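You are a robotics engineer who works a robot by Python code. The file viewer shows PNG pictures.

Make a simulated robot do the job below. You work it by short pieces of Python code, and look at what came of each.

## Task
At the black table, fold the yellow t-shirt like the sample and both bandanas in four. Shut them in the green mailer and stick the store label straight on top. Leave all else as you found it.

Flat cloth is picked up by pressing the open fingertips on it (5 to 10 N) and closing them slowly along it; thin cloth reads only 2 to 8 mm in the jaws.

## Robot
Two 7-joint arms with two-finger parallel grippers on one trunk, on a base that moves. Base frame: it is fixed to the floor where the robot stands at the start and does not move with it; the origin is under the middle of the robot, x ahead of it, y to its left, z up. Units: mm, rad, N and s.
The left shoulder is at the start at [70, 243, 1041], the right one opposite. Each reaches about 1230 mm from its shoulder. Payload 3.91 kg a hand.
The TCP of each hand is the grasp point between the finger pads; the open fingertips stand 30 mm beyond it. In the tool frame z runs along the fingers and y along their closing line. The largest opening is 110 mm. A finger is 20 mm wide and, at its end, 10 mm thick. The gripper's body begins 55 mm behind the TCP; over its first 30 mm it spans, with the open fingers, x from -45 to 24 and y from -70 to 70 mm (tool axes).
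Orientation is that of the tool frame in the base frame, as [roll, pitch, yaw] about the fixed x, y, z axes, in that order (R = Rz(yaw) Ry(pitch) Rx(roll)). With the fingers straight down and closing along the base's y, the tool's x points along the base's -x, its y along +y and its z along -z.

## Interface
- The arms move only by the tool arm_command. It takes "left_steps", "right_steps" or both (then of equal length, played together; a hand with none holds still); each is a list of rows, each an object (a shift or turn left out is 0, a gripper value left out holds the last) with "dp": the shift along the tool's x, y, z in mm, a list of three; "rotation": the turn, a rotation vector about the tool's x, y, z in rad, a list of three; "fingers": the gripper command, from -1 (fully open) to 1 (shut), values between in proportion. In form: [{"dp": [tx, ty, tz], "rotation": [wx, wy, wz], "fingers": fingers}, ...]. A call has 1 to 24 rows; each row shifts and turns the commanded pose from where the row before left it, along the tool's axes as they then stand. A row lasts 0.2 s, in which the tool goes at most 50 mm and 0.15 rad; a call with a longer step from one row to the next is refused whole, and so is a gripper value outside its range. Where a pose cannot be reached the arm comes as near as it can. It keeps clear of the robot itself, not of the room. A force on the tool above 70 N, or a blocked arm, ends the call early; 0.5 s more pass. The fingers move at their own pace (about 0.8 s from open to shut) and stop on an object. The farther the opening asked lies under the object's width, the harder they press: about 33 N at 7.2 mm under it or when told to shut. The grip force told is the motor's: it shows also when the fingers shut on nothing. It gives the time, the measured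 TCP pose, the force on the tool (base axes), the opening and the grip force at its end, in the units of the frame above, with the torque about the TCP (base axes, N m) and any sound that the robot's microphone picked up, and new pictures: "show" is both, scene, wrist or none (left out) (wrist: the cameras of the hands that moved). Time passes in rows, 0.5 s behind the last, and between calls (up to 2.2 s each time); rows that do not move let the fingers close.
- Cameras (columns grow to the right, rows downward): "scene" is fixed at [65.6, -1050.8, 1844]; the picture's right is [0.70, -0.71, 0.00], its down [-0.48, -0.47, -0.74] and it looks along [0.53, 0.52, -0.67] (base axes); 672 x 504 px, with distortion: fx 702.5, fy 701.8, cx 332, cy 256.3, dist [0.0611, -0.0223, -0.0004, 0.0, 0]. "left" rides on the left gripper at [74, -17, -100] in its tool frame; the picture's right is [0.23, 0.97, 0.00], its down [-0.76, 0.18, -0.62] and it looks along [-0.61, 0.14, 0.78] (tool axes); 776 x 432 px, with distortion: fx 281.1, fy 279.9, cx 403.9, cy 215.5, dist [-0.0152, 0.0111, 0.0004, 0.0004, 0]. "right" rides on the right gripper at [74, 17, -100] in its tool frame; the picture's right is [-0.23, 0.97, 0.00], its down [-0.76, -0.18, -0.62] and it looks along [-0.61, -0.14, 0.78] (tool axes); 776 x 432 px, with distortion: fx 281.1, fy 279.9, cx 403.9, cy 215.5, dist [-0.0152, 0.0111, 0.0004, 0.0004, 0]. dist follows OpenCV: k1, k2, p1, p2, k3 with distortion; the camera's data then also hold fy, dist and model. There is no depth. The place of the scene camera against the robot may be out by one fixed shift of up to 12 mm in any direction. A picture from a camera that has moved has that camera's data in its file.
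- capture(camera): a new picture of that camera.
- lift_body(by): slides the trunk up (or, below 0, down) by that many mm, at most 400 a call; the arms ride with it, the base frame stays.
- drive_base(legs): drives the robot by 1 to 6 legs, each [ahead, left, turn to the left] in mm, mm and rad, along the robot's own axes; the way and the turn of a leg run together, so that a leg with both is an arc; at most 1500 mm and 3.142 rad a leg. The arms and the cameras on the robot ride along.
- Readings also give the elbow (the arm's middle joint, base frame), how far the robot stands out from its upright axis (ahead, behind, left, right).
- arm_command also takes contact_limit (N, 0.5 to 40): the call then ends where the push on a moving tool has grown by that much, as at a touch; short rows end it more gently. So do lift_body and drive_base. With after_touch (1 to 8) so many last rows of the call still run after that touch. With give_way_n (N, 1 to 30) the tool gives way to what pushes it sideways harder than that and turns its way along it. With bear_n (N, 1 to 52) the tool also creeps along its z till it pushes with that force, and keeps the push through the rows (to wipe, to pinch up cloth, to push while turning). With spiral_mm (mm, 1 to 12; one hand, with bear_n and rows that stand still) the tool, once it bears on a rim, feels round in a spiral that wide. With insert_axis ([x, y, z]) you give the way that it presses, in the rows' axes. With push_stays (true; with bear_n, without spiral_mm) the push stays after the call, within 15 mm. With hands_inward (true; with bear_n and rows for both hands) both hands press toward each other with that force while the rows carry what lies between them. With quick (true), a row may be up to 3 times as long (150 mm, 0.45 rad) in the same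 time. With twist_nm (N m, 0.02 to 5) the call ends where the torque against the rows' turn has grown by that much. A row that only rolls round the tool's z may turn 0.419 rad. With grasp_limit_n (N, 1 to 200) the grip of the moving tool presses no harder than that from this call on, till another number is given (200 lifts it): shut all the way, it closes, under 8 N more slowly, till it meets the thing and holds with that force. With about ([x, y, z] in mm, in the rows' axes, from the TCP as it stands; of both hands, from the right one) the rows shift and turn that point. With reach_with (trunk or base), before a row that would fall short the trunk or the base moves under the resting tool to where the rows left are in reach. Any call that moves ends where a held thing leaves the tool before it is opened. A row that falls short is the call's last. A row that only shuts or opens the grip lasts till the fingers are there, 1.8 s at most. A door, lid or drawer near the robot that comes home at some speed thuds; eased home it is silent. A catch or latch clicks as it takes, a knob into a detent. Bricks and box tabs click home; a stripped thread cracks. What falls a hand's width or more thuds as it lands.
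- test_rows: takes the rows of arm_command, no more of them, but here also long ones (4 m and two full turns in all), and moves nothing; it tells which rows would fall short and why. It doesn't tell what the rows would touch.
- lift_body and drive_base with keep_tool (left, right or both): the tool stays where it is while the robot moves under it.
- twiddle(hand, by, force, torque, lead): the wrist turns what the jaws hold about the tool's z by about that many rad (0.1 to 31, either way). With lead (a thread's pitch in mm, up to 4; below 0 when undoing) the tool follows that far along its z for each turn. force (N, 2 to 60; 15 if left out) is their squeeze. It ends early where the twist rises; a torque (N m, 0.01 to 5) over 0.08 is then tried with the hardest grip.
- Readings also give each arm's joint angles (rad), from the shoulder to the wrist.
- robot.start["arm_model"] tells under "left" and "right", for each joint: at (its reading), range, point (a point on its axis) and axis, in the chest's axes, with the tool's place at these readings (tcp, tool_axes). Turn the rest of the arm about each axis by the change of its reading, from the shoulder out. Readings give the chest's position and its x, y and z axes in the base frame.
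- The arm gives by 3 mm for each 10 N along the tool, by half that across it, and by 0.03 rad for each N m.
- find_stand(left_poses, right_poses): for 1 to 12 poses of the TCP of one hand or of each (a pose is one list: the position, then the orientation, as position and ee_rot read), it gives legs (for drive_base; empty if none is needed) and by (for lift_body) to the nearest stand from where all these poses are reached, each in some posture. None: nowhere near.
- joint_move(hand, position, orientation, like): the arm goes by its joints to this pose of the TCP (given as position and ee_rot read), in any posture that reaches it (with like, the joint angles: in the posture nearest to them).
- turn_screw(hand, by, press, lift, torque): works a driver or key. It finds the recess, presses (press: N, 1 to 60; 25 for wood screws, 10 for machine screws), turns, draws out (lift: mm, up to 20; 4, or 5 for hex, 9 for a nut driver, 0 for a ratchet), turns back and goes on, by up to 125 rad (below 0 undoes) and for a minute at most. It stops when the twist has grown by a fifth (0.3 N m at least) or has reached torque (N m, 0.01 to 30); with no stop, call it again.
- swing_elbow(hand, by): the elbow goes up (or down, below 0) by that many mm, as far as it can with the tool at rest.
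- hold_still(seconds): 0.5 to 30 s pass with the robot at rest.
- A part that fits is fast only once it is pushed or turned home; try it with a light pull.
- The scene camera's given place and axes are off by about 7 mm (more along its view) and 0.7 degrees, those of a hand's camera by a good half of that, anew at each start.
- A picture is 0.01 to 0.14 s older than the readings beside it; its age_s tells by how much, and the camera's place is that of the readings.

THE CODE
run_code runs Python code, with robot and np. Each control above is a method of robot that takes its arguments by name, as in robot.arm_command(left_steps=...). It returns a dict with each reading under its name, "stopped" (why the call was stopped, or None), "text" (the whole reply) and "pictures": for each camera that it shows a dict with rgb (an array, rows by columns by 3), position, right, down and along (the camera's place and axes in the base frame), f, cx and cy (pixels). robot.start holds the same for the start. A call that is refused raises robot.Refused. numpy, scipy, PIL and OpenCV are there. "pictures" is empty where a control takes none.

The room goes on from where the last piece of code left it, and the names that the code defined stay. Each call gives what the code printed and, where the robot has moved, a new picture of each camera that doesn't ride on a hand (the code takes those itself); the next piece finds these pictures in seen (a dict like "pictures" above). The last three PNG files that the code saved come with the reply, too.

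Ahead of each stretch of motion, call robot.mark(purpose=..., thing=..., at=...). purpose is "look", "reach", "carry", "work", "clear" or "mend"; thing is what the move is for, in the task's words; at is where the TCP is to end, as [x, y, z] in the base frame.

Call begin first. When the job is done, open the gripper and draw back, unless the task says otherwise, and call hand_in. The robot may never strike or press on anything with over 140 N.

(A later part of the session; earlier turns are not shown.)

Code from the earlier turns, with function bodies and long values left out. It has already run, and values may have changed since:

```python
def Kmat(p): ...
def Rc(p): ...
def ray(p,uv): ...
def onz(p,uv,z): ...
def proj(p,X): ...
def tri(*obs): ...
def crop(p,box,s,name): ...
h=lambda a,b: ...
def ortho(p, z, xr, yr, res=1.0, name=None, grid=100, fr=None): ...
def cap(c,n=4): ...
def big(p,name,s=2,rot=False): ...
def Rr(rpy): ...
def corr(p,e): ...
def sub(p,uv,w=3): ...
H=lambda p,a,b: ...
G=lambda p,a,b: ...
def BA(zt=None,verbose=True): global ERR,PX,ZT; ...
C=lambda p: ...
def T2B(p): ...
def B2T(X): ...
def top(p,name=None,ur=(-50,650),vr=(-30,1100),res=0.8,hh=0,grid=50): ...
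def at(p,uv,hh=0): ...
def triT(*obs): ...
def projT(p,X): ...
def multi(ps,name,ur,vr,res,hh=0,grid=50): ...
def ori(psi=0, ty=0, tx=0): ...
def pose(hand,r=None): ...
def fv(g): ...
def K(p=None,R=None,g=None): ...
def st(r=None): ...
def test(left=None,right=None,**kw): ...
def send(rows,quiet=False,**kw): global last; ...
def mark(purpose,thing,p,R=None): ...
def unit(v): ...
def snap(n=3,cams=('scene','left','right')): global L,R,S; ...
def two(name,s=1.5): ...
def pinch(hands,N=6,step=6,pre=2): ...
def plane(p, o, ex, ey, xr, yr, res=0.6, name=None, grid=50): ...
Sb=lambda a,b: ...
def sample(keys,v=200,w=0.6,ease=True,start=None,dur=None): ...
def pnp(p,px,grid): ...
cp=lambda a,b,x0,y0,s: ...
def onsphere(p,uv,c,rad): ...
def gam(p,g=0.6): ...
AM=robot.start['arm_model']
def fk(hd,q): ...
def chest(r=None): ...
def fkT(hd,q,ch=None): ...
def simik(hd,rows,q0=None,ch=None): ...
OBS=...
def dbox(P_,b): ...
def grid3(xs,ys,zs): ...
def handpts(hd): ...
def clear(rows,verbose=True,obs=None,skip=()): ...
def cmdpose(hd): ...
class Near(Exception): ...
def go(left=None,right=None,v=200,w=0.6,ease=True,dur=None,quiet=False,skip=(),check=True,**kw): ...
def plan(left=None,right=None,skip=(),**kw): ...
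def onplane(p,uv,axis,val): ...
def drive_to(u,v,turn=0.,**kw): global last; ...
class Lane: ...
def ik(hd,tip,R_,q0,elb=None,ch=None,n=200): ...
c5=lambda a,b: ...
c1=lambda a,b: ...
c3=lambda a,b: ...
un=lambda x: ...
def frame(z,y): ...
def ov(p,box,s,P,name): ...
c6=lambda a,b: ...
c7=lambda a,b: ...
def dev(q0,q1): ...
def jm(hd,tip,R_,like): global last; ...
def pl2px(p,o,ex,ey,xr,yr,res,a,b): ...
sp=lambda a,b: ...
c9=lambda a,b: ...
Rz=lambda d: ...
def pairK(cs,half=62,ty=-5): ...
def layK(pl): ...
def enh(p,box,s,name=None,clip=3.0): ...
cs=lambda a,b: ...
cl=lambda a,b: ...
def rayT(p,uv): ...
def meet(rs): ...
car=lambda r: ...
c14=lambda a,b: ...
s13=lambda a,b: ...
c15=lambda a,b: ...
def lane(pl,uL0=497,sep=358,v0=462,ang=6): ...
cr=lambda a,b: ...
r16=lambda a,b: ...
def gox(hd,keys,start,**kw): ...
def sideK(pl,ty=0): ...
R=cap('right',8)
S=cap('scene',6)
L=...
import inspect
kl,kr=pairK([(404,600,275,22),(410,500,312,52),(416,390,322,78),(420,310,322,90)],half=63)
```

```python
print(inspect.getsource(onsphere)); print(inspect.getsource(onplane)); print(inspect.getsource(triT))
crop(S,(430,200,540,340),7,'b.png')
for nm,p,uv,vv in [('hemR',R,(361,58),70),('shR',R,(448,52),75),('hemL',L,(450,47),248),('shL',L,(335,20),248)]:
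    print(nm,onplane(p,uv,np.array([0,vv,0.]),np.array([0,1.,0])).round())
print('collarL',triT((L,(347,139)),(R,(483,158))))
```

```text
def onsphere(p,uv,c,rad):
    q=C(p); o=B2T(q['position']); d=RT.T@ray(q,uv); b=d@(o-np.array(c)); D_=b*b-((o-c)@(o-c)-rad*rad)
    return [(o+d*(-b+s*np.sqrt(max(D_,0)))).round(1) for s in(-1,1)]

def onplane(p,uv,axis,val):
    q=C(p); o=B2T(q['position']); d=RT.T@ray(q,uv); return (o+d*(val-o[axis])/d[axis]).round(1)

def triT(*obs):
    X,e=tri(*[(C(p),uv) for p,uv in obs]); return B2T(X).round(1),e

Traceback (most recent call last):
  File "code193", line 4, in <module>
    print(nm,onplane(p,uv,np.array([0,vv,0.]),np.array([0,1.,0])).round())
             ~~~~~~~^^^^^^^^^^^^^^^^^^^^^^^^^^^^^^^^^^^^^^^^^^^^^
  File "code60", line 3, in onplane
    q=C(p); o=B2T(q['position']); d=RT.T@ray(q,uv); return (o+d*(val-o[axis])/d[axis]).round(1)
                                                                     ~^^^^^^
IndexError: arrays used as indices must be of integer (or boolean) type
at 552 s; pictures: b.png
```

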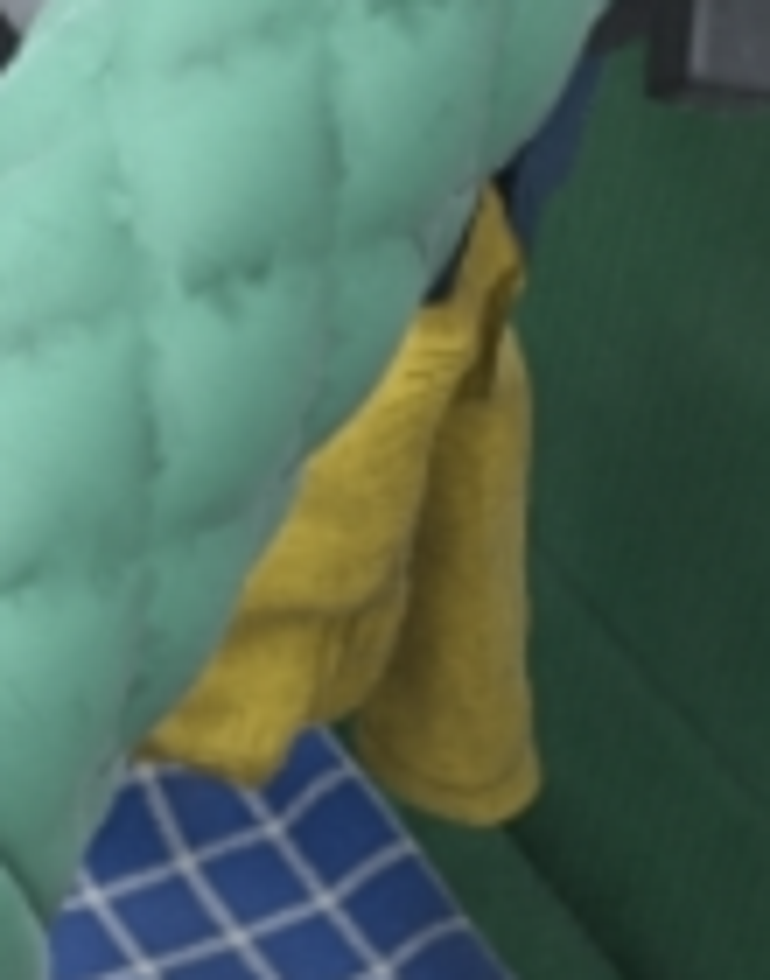

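```python
print('hemR',triT((R,(361,58)),(S,(499,317))))
print('shR',triT((R,(448,52)),(S,(465,311))))
print('collarL',triT((L,(347,139)),(R,(483,158))))
for nm,p,uv,hd in [('hemR',R,(361,58),'right'),('shR',R,(448,52),'right'),('hemL',L,(450,47),'left'),('shL',L,(335,20),'left')]:
    print(nm,onsphere(p,uv,pose(hd)[0],178)[1])
```

```text
hemR (array([455.7,  76.3, 145.3]), [3.5, 3.5])
shR (array([379.8,  77.8, 188.3]), [1.4, 1.4])
collarL (array([367.1, 169.7, 210.9]), [6.2, 6.2])
hemR [457.9  73.4 147.9]
shR [376.6  87.1 148.4]
hemL [450.6 250.7 147.6]
shL [347.8 250.4 161.1]
at 552 s; pictures: none, as the robot has not moved
```

```python
vL,vR=222,96
kl,kr=layK([(335,318,0),(262,303,0),(248,268,0),(262,234,0)])
if plan(kl,kr):
    mark('carry','yellow t-shirt',np.array([488,vL,43]),ori(-90,-5,-10))
    go(left=kl,right=kr,v=95,w=0.4)
```

```text
near: {} end q/elbow/min elbow h: {'left': ([2.0, 0.17, -1.85, 1.51, 2.03, -1.33, -0.32], [69.0, 704.0, 522.0], 514), 'right': ([1.65, 0.96, -1.38, 1.79, 1.72, -1.74, -0.72], [-97.0, -257.0, 340.0], 340)}
8 rows: every row is in reach
l tip [261.9 222.6 233.8] z [ 0.   -0.09 -1.  ] x [-0.    1.   -0.09] gap 7.2 gf 20.0 F [0.3 0.3 0.2] elb [ 62. 707. 523.] j [2.0, 0.17, -1.85, 1.51, 2.03, -1.32, -0.32]
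r tip [262.1  98.  233. ] z [-0.    0.09 -1.  ] x [ 0.   -1.   -0.09] gap 7.3 gf 22.2 F [-0.1 -0.3  0.1] elb [-101. -254.  343.] j [1.65, 0.95, -1.39, 1.79, 1.72, -1.74, -0.72]
clock: 555.8 | left joints allow a turn about the tool's z of: [2.618, -3.84] | right joints allow a turn about the tool's z of: [3.665, -2.269] | stops so far: 1 | stopped: None | chest z 1111.2
at 556 s; pictures: scene
```

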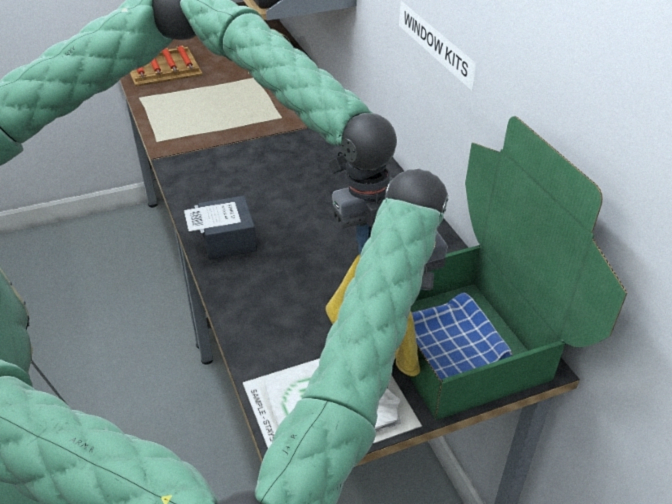

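```python
snap(4); two('a.png',1.3); crop(S,(320,180,560,420),4,'b.png')
```

```text
at 557 s; pictures: a.png, b.png
```

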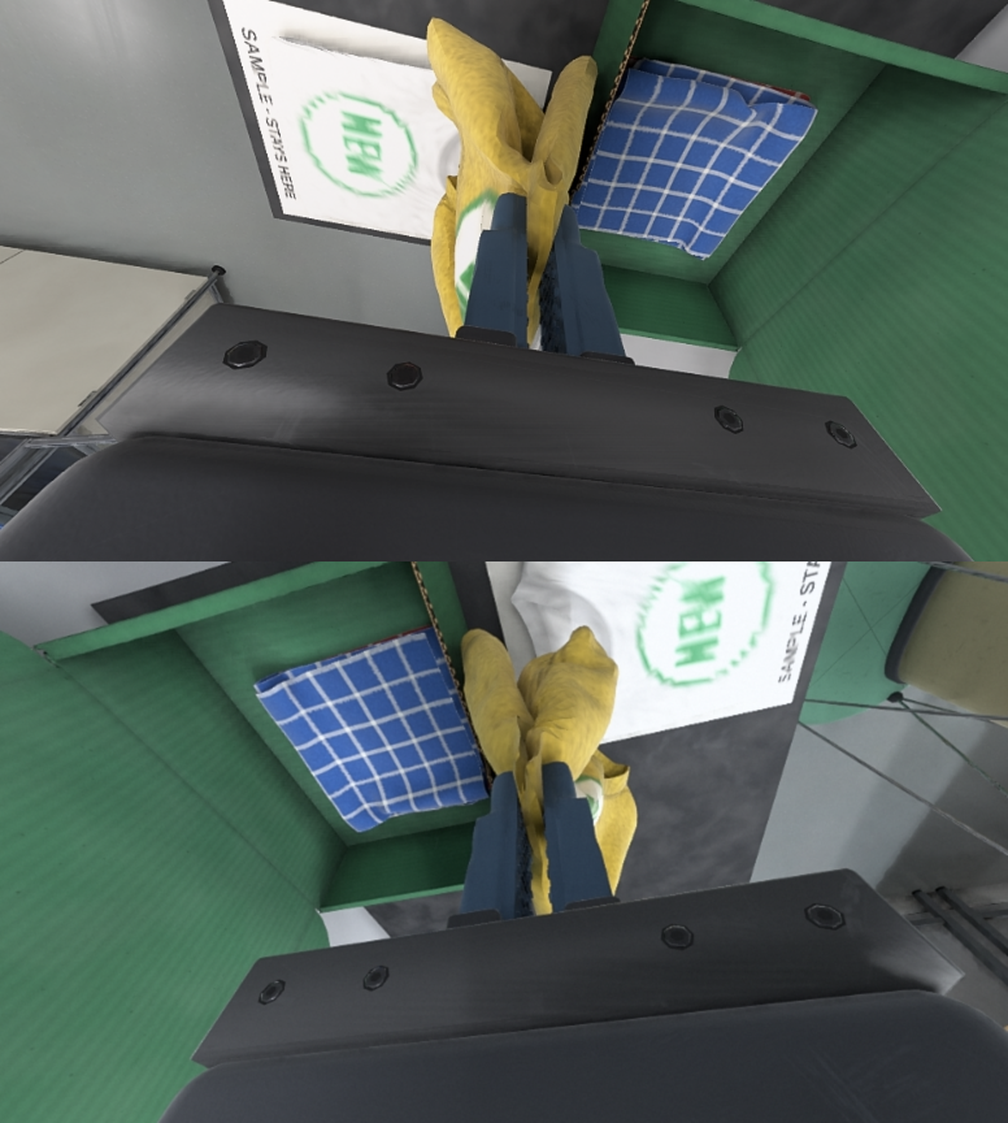

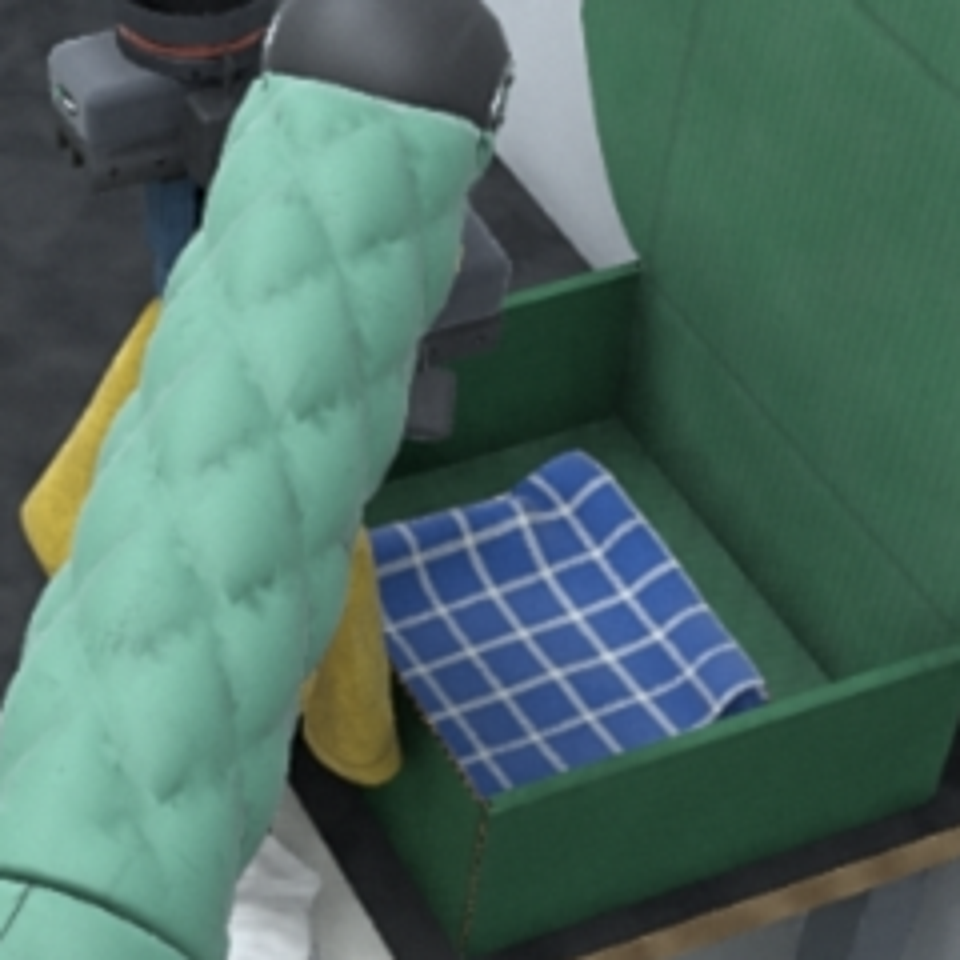

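```python
kl,kr=layK([(332,222,0),(398,180,2),(436,120,4),(462,76,6)])
if plan(kl,kr):
    go(left=kl,right=kr,v=75,w=0.4)
```

```text
near: {} end q/elbow/min elbow h: {'left': ([1.75, 0.0, -1.95, 0.98, 1.9, -1.23, -0.64], [106.0, 613.0, 389.0], 389), 'right': ([1.51, 0.71, -1.46, 1.31, 1.51, -1.48, -0.99], [-5.0, -163.0, 282.0], 282)}
8 rows: every row is in reach
l tip [461.9 222.3  75.5] z [ 0.1  -0.09 -0.99] x [-0.    1.   -0.09] gap 7.2 gf 19.6 F [0.3 0.5 0.1] elb [101. 617. 390.] j [1.75, 0.0, -1.93, 0.99, 1.88, -1.24, -0.63]
r tip [461.9  95.2  77.5] z [ 0.1   0.08 -0.99] x [-0.01 -1.   -0.08] gap 7.3 gf 22.7 F [-0.1 -0.1 -0.1] elb [ -11. -163.  284.] j [1.5, 0.72, -1.46, 1.32, 1.5, -1.49, -0.98]
clock: 561.8 | left joints allow a turn about the tool's z of: [2.269, -3.84] | right joints allow a turn about the tool's z of: [4.014, -1.92] | stops so far: 1 | stopped: None | chest z 1111.3
at 562 s; pictures: scene
```

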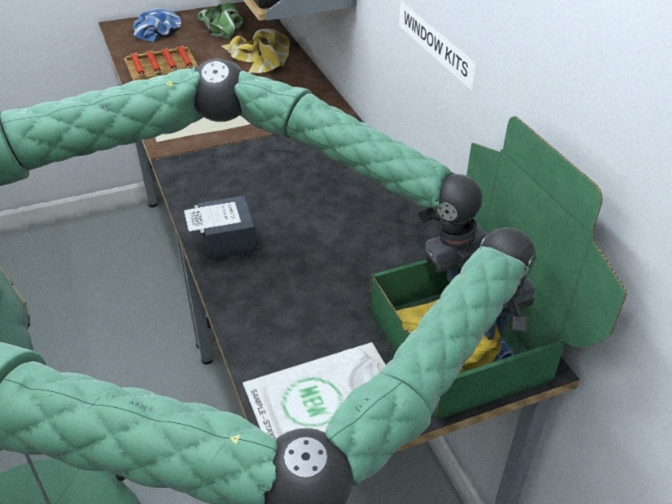

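```python
snap(4); two('a.png',1.3); crop(S,(340,200,580,440),4,'b.png')
```

```text
at 562 s; pictures: a.png, b.png
```

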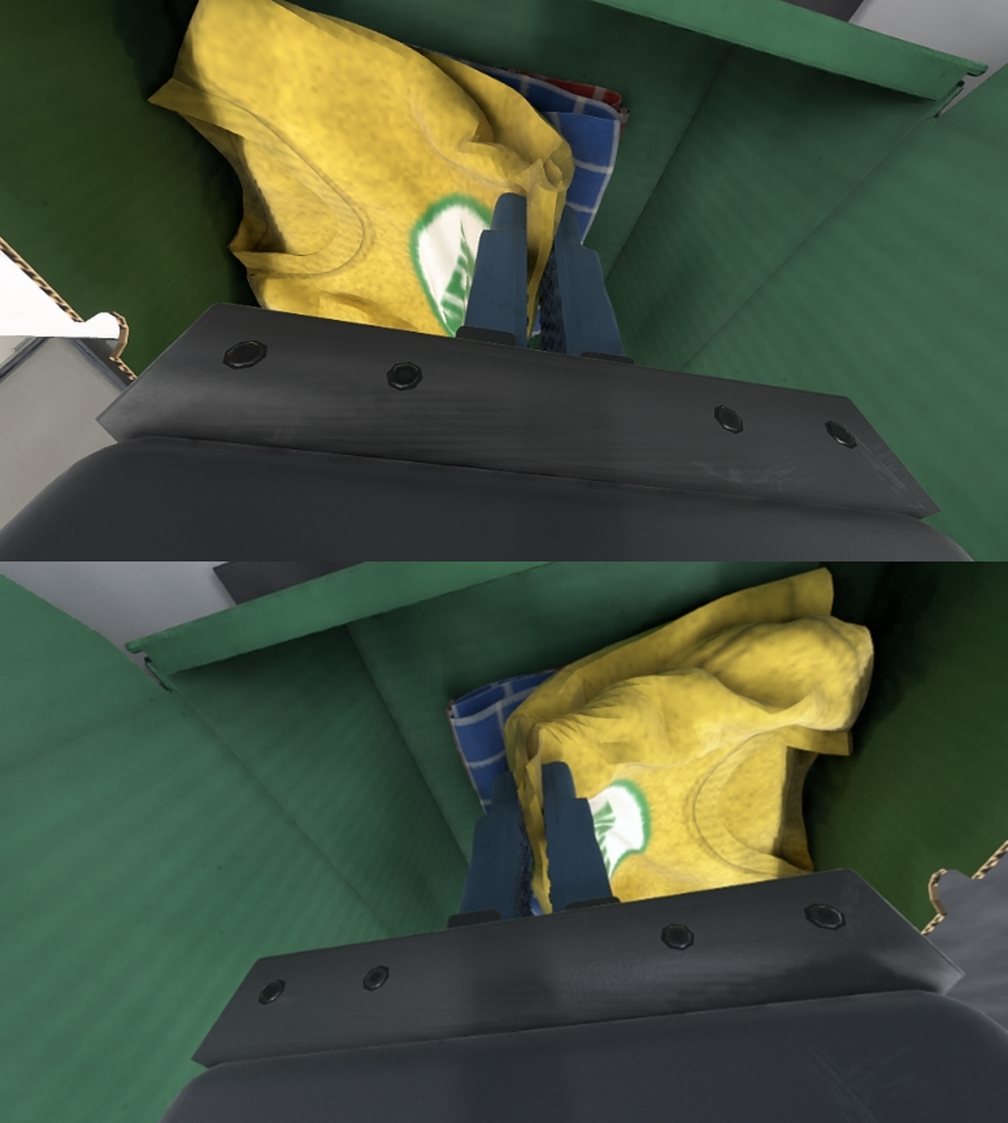

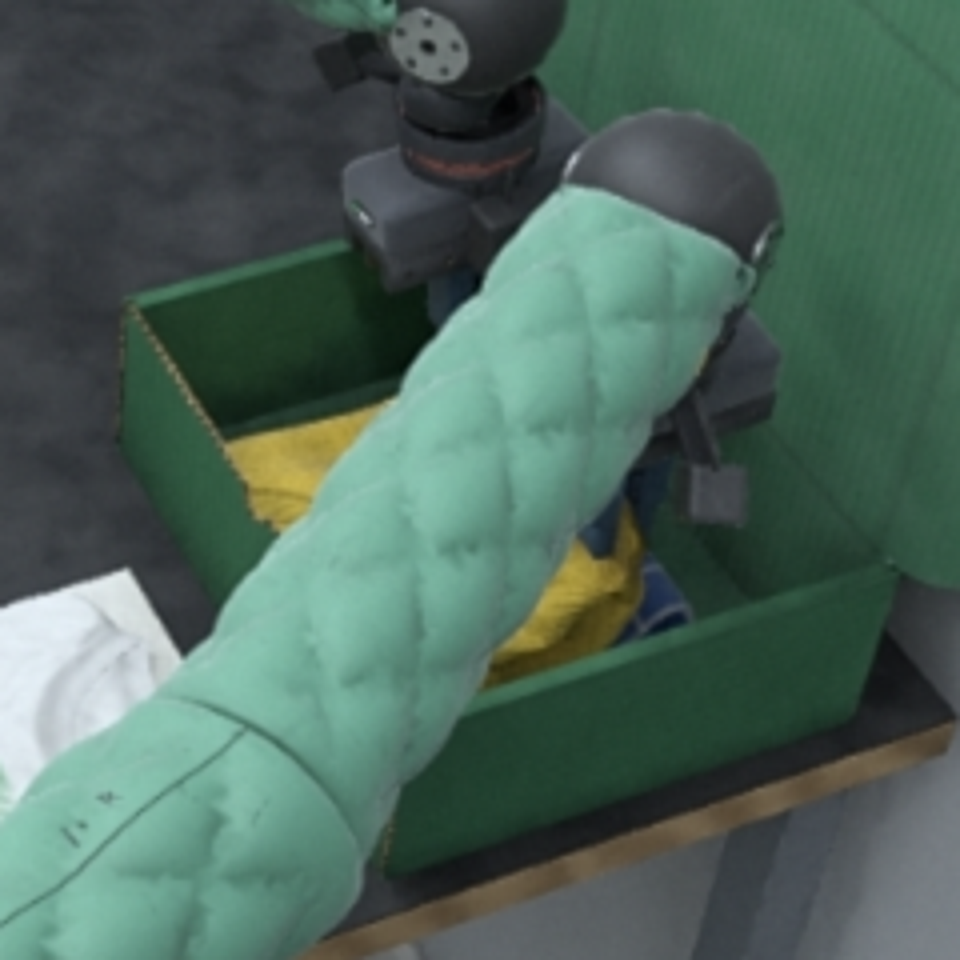

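```python
kl,kr=layK([(489,52,11)])
if plan(kl,kr):
    go(left=kl,right=kr,v=45,w=0.3)
    snap(4); two('a.png',1.3); multi([S,L,R],'c.png',(280,580),(-10,330),1.6,hh=35)
```

```text
near: {('left', 'hand', 'lid'): (8, 1), ('left', 'hand', 'flaps'): (8, 1), ('right', 'hand', 'lid'): (8, 1), ('right', 'hand', 'flaps'): (8, 1)} end q/elbow/min elbow h: {'left': ([1.73, -0.01, -1.96, 0.95, 1.82, -1.15, -0.63], [109.0, 605.0, 375.0], 375), 'right': ([1.48, 0.7, -1.46, 1.29, 1.45, -1.38, -0.99], [-0.0, -157.0, 267.0], 267)}
1 rows: every row is in reach
l tip [489.2 221.6  52.4] z [ 0.19 -0.08 -0.98] x [ 0.    1.   -0.09] gap 7.2 gf 19.6 F [0.2 0.4 0. ] elb [102. 607. 379.] j [1.73, -0.01, -1.97, 0.95, 1.82, -1.15, -0.63]
r tip [489.1  95.5  52. ] z [ 0.19  0.08 -0.98] x [ 0.   -1.   -0.09] gap 7.3 gf 22.2 F [-0.2 -0.6 -0.2] elb [  -7. -157.  269.] j [1.47, 0.7, -1.45, 1.29, 1.44, -1.38, -1.0]
clock: 563.6 | left joints allow a turn about the tool's z of: [2.269, -3.84] | right joints allow a turn about the tool's z of: [4.014, -1.92] | stops so far: 1 | stopped: None | chest z 1111.6
at 564 s; pictures: scene, a.png, c.png
```

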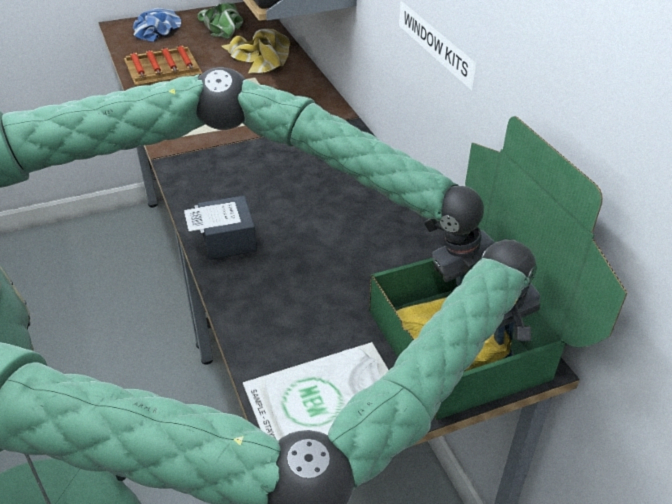

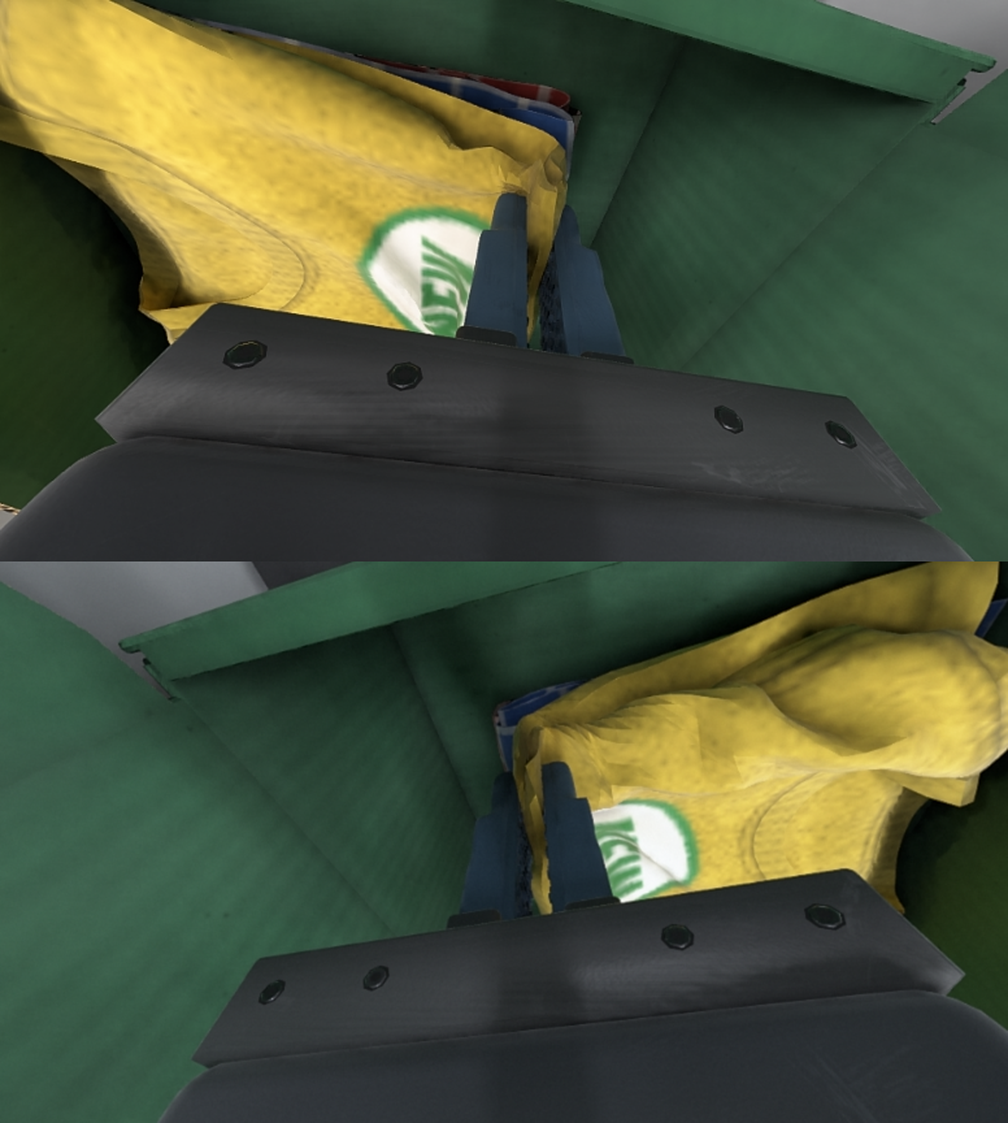

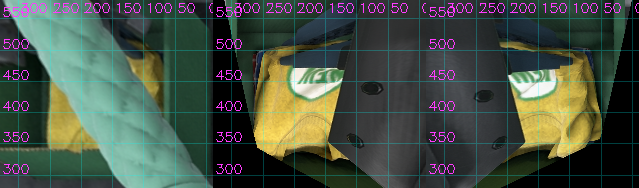

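```python
def layG(pl): return [K([u_,vL,hh],ori(-90,-5,-t),g) for u_,hh,t,g in pl],[K([u_,vR,hh],ori(90,-5,t),g) for u_,hh,t,g in pl]
kl,kr=layG([(490,52,12,36),(497,68,17,38),(498,100,18,38),(478,150,12,30)])
if plan(kl,kr):
    mark('clear','yellow t-shirt',np.array([478,vL,150]),ori(-90,-5,-12))
    go(left=kl,right=kr,v=[40,40,60,100],w=0.4,dur=[0.7,0,0,0])
```

```text
near: {('left', 'hand', 'lid'): (8, 1), ('left', 'hand', 'flaps'): (8, 1), ('right', 'hand', 'lid'): (8, 1), ('right', 'hand', 'flaps'): (8, 1)} end q/elbow/min elbow h: {'left': ([1.83, 0.01, -1.93, 1.01, 1.86, -1.22, -0.6], [100.0, 619.0, 433.0], 376), 'right': ([1.56, 0.72, -1.42, 1.33, 1.47, -1.48, -0.97], [-6.0, -167.0, 307.0], 265)}
6 rows: every row is in reach
l tip [478.2 221.6 150. ] z [ 0.2  -0.08 -0.98] x [-0.    1.   -0.09] gap 28.9 gf 0.3 F [0.3 0.4 0.1] elb [ 92. 618. 438.] j [1.84, 0.01, -1.94, 1.0, 1.87, -1.22, -0.61]
r tip [478.4  95.8 149.9] z [ 0.21  0.09 -0.97] x [-0.   -1.   -0.09] gap 28.8 gf 0.1 F [ 0.1 -0.7 -0.3] elb [ -12. -166.  310.] j [1.56, 0.72, -1.42, 1.33, 1.48, -1.48, -0.97]
clock: 567.1 | left joints allow a turn about the tool's z of: [2.269, -3.84] | right joints allow a turn about the tool's z of: [4.014, -1.92] | stops so far: 1 | stopped: None | chest z 1111.1
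at 567 s; pictures: scene
```

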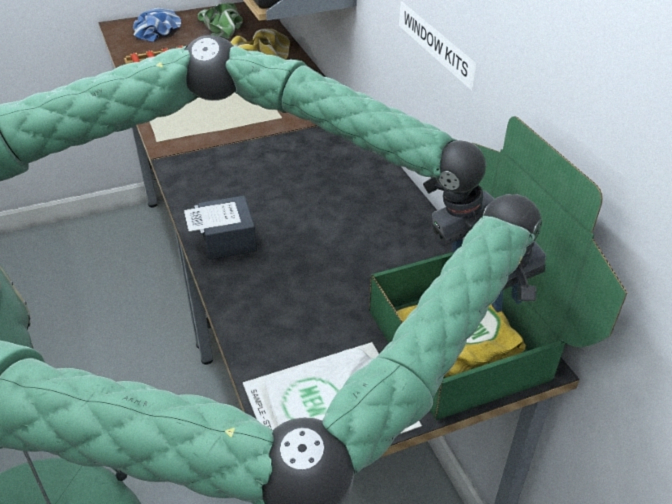

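```python
snap(4); two('a.png',1.3); multi([S,L,R],'c.png',(280,580),(-10,330),0.62,hh=38); crop(S,(340,200,580,440),4,'b.png')
```

```text
at 567 s; pictures: a.png, c.png, b.png
```

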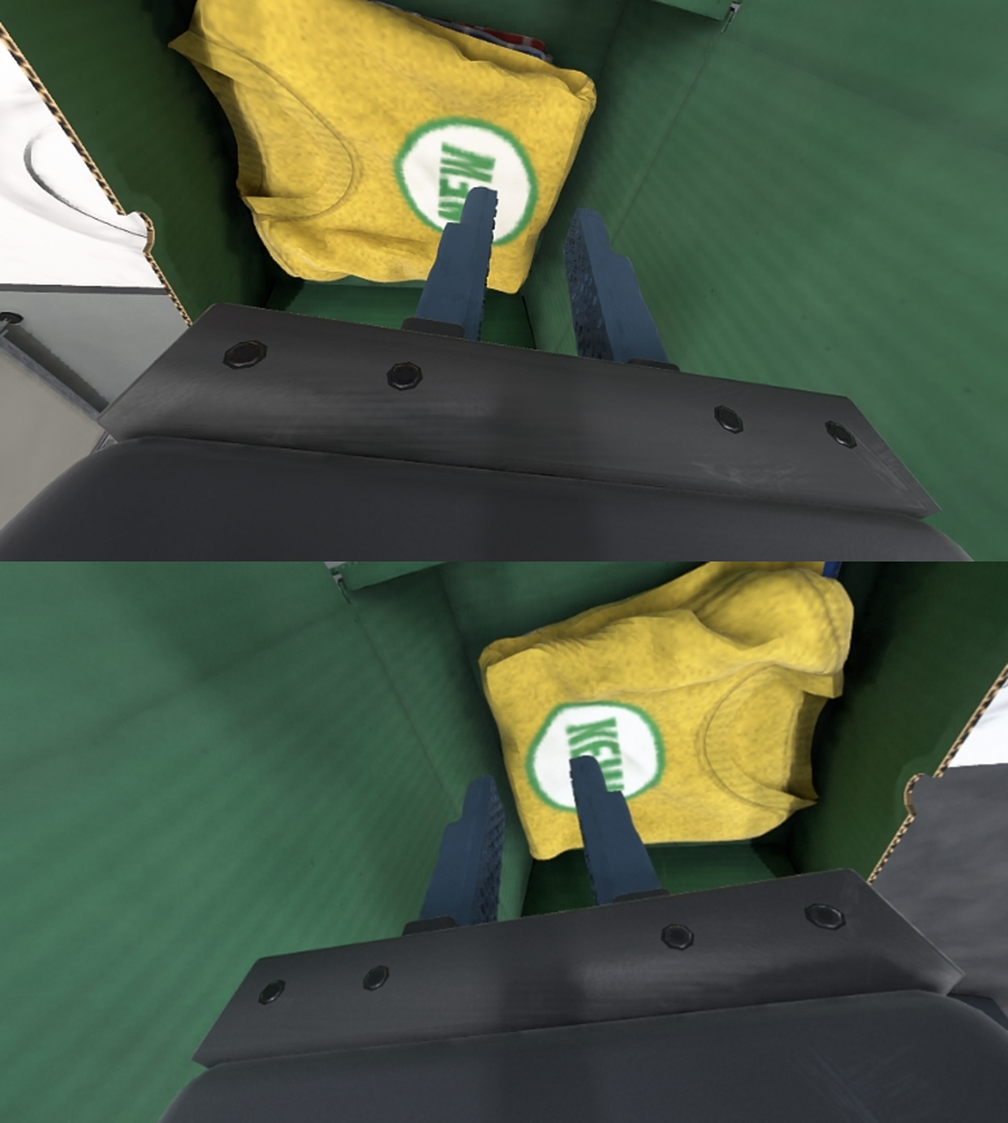

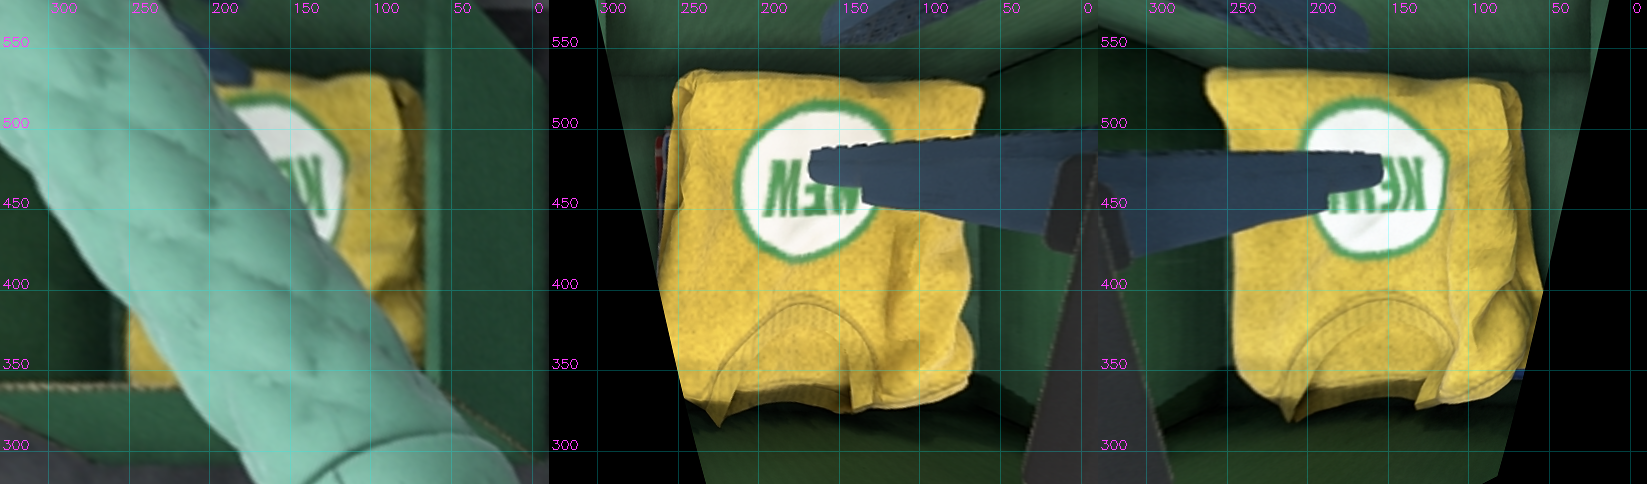

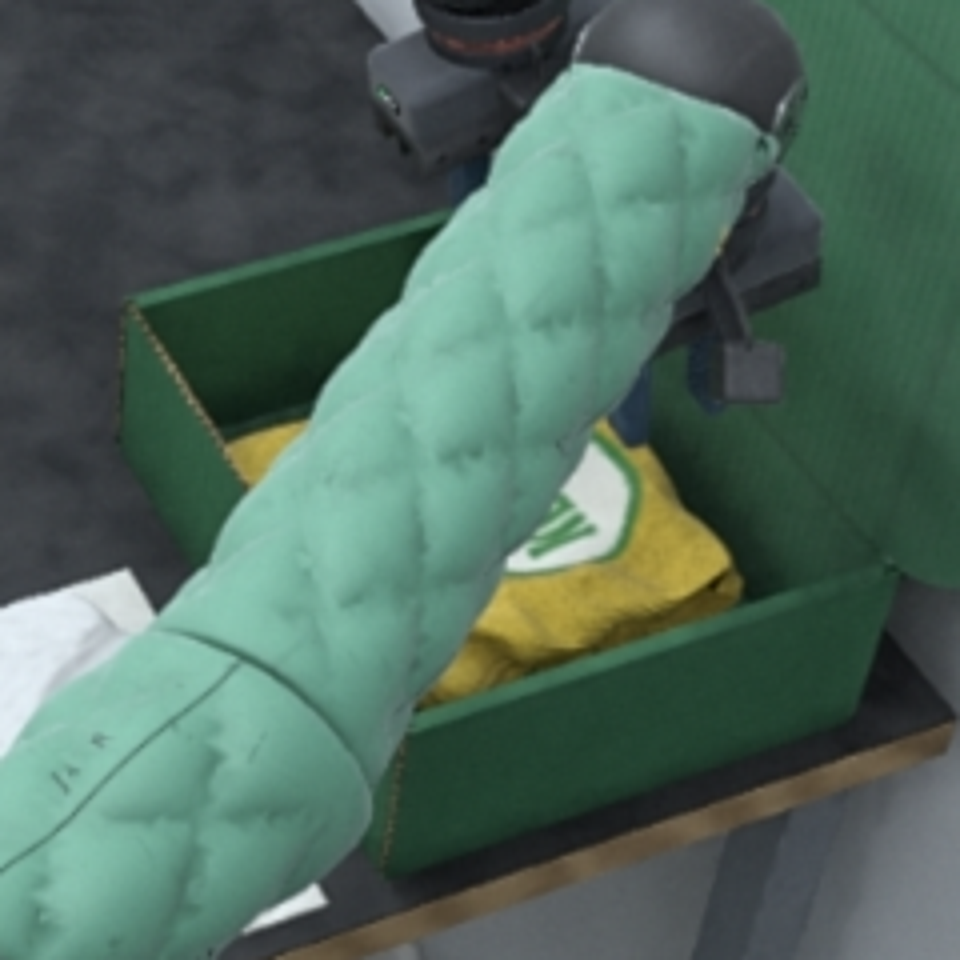

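```python
print(OBS)
S20,L20,R20=S,L,R
plane(S,np.array([552,0,0.]),np.array([0,-1.,0]),np.array([0,0,1.]),(-420,110),(60,480),0.5,'a.png')
crop(S,(455,105,640,365),4,'b.png')
```

```text
{'table': ([0, 0, -30], [600, 2100, 0]), 'wall': ([603, -900, -800], [700, 2500, 1500]), 'm_front': ([309, 16, 0], [314, 302, 104]), 'm_left': ([309, 290, 0], [556, 302, 104]), 'm_right': ([309, 16, 0], [556, 28, 104]), 'lid': ([549, 16, 0], [556, 302, 440]), 'flaps': ([549, -72, 105], [556, 390, 340]), 'disp': ([41, 569, 0], [157, 695, 77]), 'label': ([12, 590, 70], [60, 682, 77]), 'shelf': ([325, 1055, 280], [600, 2100, 700]), 'things': ([0, 1400, 0], [600, 2100, 70]), 'sample': ([14, 10, 0], [281, 224, 22])}
at 567 s; pictures: a.png, b.png
```

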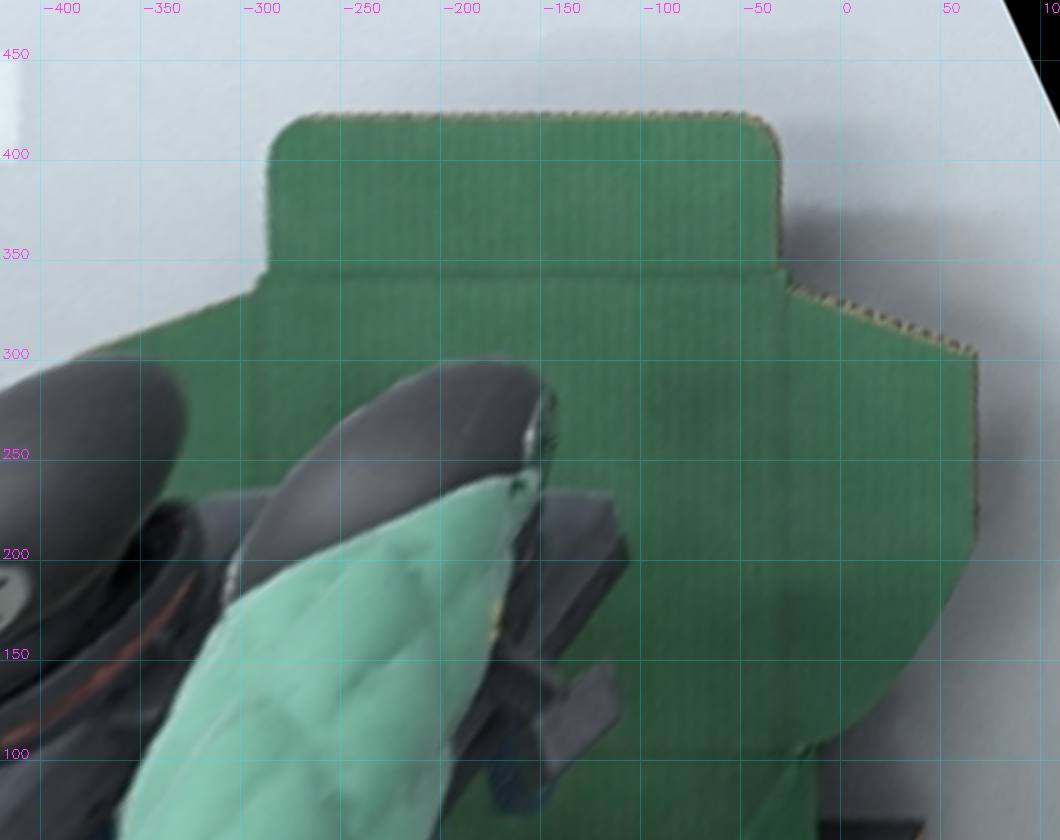

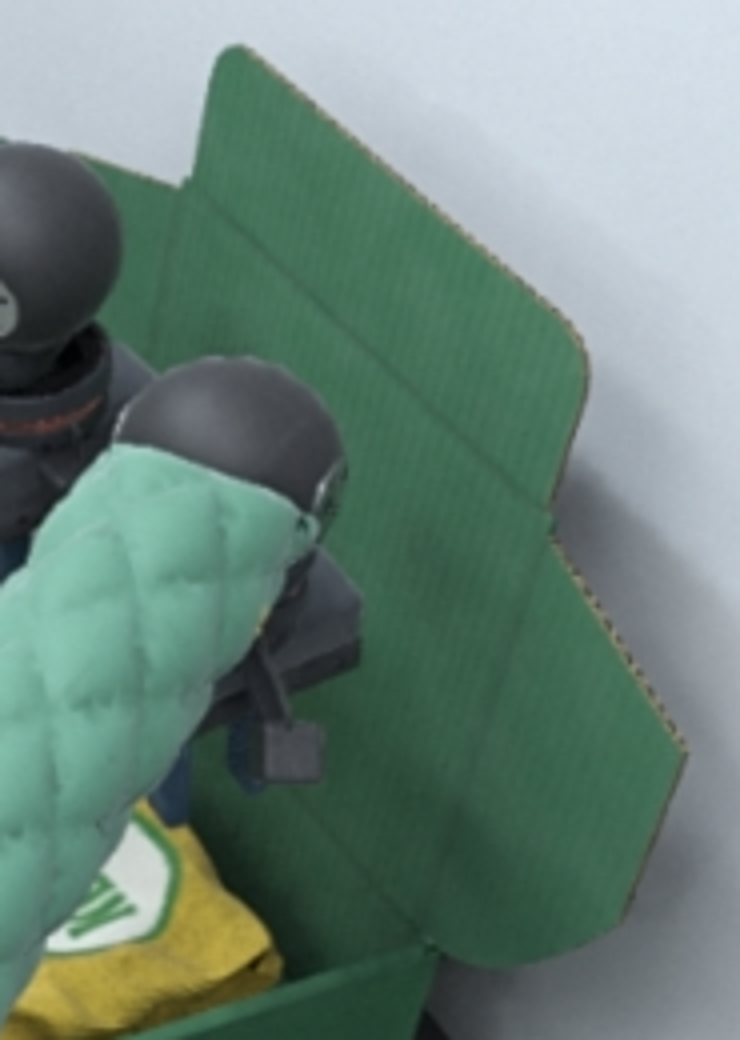

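```python
HU,HH=551.5,104.5; VC={'left':291.,'right':27.}; SG={'left':1,'right':-1}
def lidax(th):
    t=np.radians(th); return np.array([-np.sin(t),0,np.cos(t)]),np.array([-np.cos(t),0,-np.sin(t)])
def flapK(hd,ph,th=0,back=0,g=None,s0=158,d0=66,al=48):
    a,b=lidax(th); p_=np.radians(ph); A=np.radians(al)
    e=SG[hd]*np.array([0,1.,0])*np.cos(p_)+b*np.sin(p_)
    z=-(e*np.sin(A)+a*np.cos(A)); x=e*np.cos(A)-a*np.sin(A)
    return K(np.array([HU,VC[hd],HH])+s0*a+d0*e-back*z,np.c_[x,np.cross(z,x),z],g)
print({h:[j['range'] for j in robot.start['arm_model'][h]['joints']] if 'joints' in robot.start['arm_model'][h] else robot.start['arm_model'][h].keys() for h in('left','right')})
```

```text
{'left': dict_keys(['at', 'range', 'point', 'axis', 'slides', 'tcp', 'tool_axes']), 'right': dict_keys(['at', 'range', 'point', 'axis', 'slides', 'tcp', 'tool_axes'])}
at 567 s; pictures: none, as the robot has not moved
```

```python
print(AM['left']['range'],AM['right']['range'])
def mir(k):
    M=np.diag([1,-1,1.]); p=k[0]*np.array([1,-1,1])+np.array([0,318,0]); R_=M@k[1]@M
    return (p,R_,k[2])
tr_r=[K([452,72,250],ori(85,-15,8),60),K([455,-55,325],ori(76,-38,0),84),flapK('right',20,back=70,g=84)]
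tr_l=[mir(k) for k in tr_r]
print(np.abs(tr_l[-1][1]-flapK('left',20,back=70)[1]).max(),tr_l[-1][0],flapK('left',20,back=70)[0])
seq={hd:[flapK(hd,20,g=84),flapK(hd,20,g=0)]+[flapK(hd,p_) for p_ in range(30,101,10)]+[flapK(hd,100,t) for t in range(10,41,10)] for hd in('left','right')}
kl=tr_l+seq['left']; kr=tr_r+seq['right']
rows,_=sample({'left':kl,'right':kr},200,0.6)
print(clear(rows,skip=('flaps',)))
for hd in rows:
    sol=simik(hd,rows[hd])
    for i in range(0,len(sol),4): print(hd,i,sol[i][0].round(2),sol[i][1][3].round())
    print(hd,'end',sol[-1][0].round(2),sol[-1][1][3].round())
test(kl,kr);
```

```text
[[-1.15192, 2.96706], [-0.40143, 2.56563], [-2.56563, 2.56563], [0.03491, 2.51327], [-2.86234, 2.86234], [-2.00713, 2.00713], [-3.00197, 3.00197]] [[-1.15192, 2.96706], [-0.40143, 2.56563], [-2.56563, 2.56563], [0.03491, 2.51327], [-2.86234, 2.86234], [-2.00713, 2.00713], [-3.00197, 3.00197]]
0.0 [511.13473556 401.90265258 309.33914245] [511.13473556 401.90265258 309.33914245]
near: {} end q/elbow/min elbow h: {'left': ([2.14, -0.13, -2.48, 1.72, 0.57, -1.4, 2.59], [39.0, 554.0, 567.0], 383), 'right': ([1.23, 1.08, -1.37, 1.99, -0.17, -1.01, 1.69], [-165.0, -294.0, 215.0], 215)}
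{}
left 0 [ 1.86  0.03 -1.92  1.03  1.89 -1.22 -0.59] [ 97. 628. 446.]
left 4 [ 1.91  0.28 -1.77  1.21  2.04 -1.16 -0.52] [ 78. 761. 475.]
left 8 [ 1.78  0.5  -1.63  1.24  2.15 -0.94 -0.6 ] [ 59. 873. 406.]
left 12 [ 1.73  0.41 -1.64  1.17  2.14 -0.88 -0.61] [ 80. 831. 383.]
left 16 [ 1.89  0.43 -1.87  1.37  1.9  -0.63 -0.03] [ 61. 841. 452.]
left 20 [ 2.13  0.27 -2.2   1.5   1.43 -0.56  1.01] [ 36. 764. 567.]
left 24 [ 2.17  0.09 -2.25  1.44  1.35 -0.88  1.54] [ 35. 667. 591.]
left 28 [ 2.21 -0.02 -2.36  1.6   0.98 -1.05  2.15] [ 22. 610. 608.]
left 32 [ 2.14 -0.13 -2.48  1.72  0.57 -1.4   2.59] [ 39. 554. 567.]
left end [ 2.14 -0.13 -2.48  1.72  0.57 -1.4   2.59] [ 39. 554. 567.]
right 0 [ 1.58  0.73 -1.4   1.34  1.51 -1.5  -0.96] [ -10. -172.  313.]
right 4 [ 1.62  0.82 -1.25  1.22  1.79 -1.6  -0.97] [ -40. -206.  336.]
right 8 [ 1.56  0.79 -1.11  0.84  2.02 -1.55 -1.12] [ -31. -196.  317.]
right 12 [ 1.5   0.76 -1.12  0.89  2.02 -1.46 -1.1 ] [ -21. -185.  292.]
right 16 [ 1.47  0.9  -1.16  1.2   1.89 -1.18 -0.69] [ -73. -238.  283.]
right 20 [ 1.52  0.99 -1.29  1.5   1.48 -0.96  0.04] [-109. -267.  299.]
right 24 [ 1.57  0.94 -1.37  1.63  1.02 -1.13  0.77] [ -87. -250.  313.]
right 28 [ 1.47  1.01 -1.39  1.86  0.53 -1.09  1.24] [-120. -274.  280.]
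right 32 [ 1.23  1.08 -1.37  1.99 -0.17 -1.01  1.69] [-165. -294.  215.]
right end [ 1.23  1.08 -1.37  1.99 -0.17 -1.01  1.69] [-165. -294.  215.]
33 rows: every row is in reach
at 567 s; pictures: scene
```

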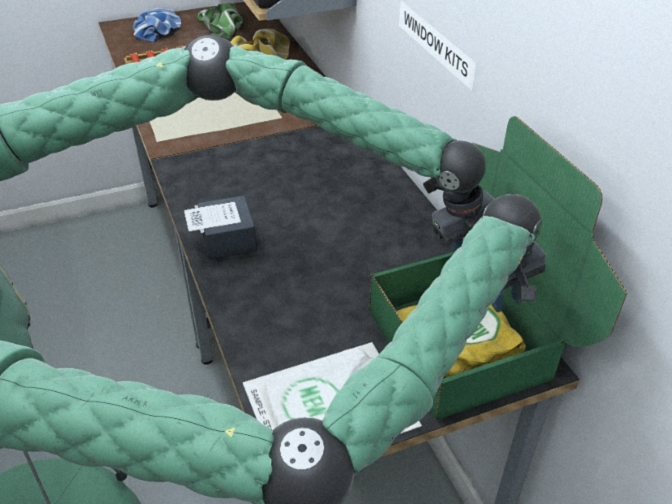

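```python
snap(8)
enh(R,(350,0,690,250),3,'a.png',2); enh(L,(110,0,480,250),3,'b.png',2)
for nm,a,b in [('collar tip L',(130,34),(628,184)),('collar tip R',(183,141),(646,104)),('fold R',(398,225),(370,77)),('fold L',(455,60),(412,228))]:
    print(nm,triT((L,a),(R,b)))
```

```text
collar tip L (array([311.4, 221.4,  26.1]), [1.2, 1.2])
collar tip R (array([319. , 141.8,  23.5]), [0.7, 0.7])
fold R (array([522.7,  74. ,  49.8]), [0.5, 0.5])
fold L (array([529.1, 252.9,  44.9]), [2.9, 2.9])
at 567 s; pictures: a.png, b.png
```

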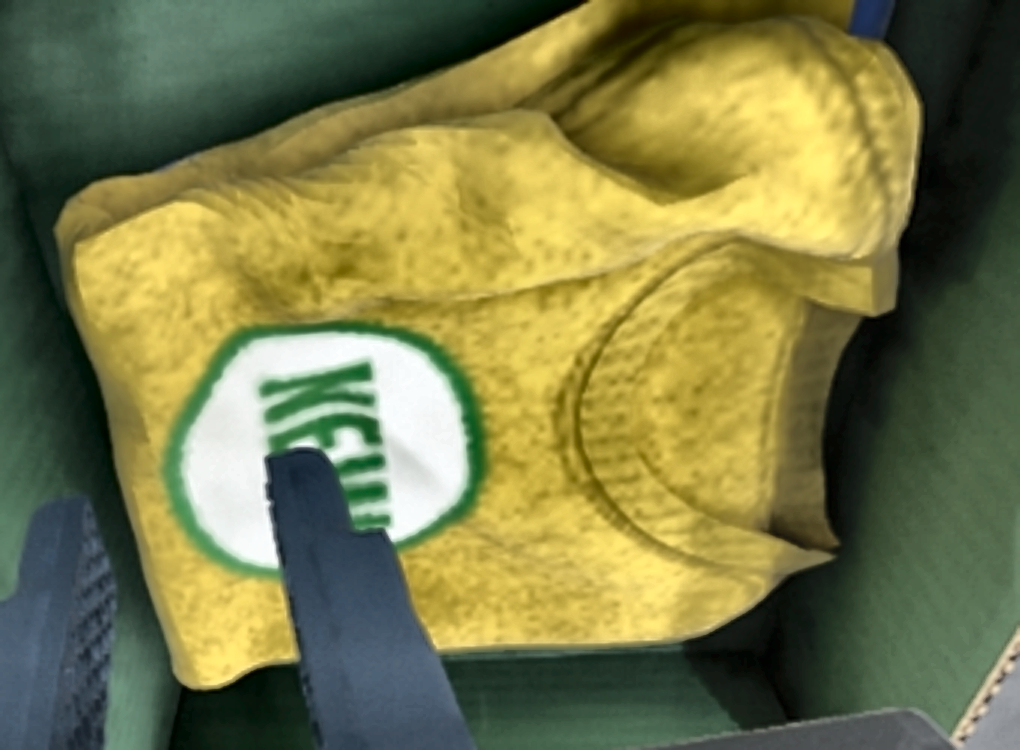

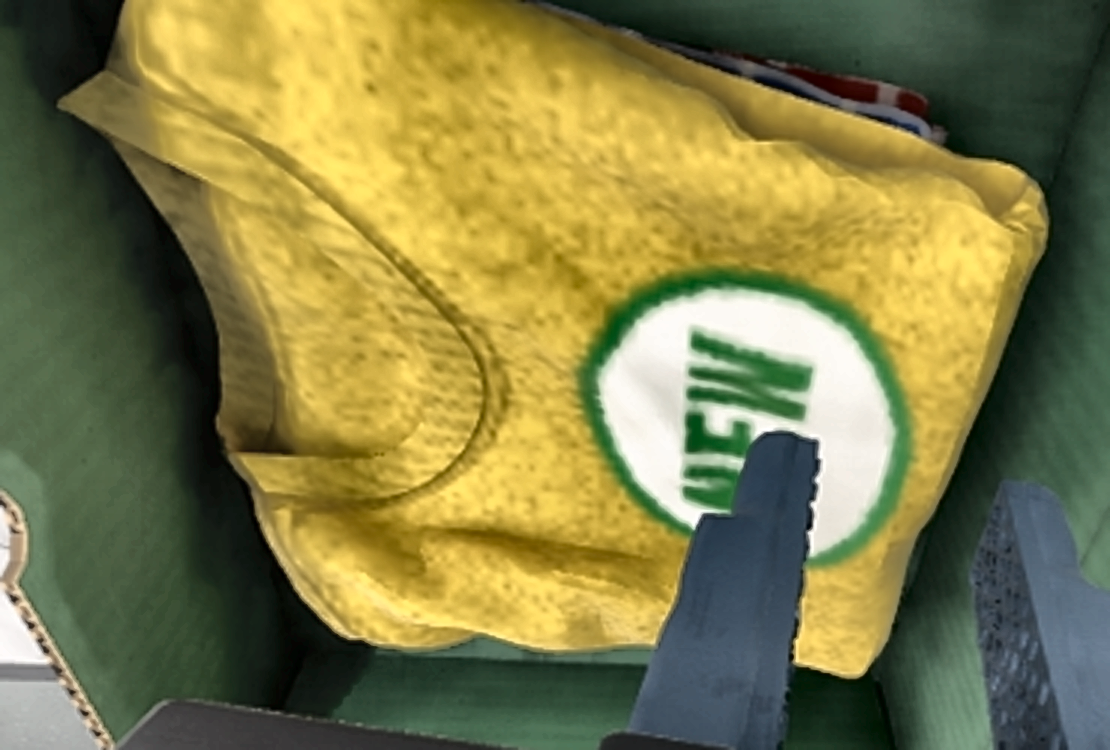

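```python
mark('reach','green mailer',flapK('left',20)[0],flapK('left',20)[1])
go(left=tr_l,right=tr_r,v=190,w=0.6,skip=('flaps',))
snap(3); two('a.png',1.3); crop(S,(440,90,672,365),4,'b.png')
```

```text
l tip [511.1 402.4 307.2] z [ 0.26 -0.7  -0.67] x [-0.23  0.63 -0.74] gap 84.0 gf 0.0 F [-0.3  0.6  0.6] elb [ 54. 872. 408.] j [1.78, 0.49, -1.62, 1.23, 2.15, -0.93, -0.6]
r tip [512.5 -83.4 309.3] z [ 0.25  0.7  -0.67] x [-0.23 -0.63 -0.74] gap 84.1 gf 0.0 F [-0.6 -1.   0.6] elb [ -33. -191.  320.] j [1.56, 0.78, -1.1, 0.83, 2.02, -1.56, -1.11]
clock: 570.2 | left joints allow a turn about the tool's z of: [2.443, -3.84] | right joints allow a turn about the tool's z of: [4.189, -1.745] | stops so far: 1 | stopped: None | chest z 1110.9
at 570 s; pictures: scene, a.png, b.png
```

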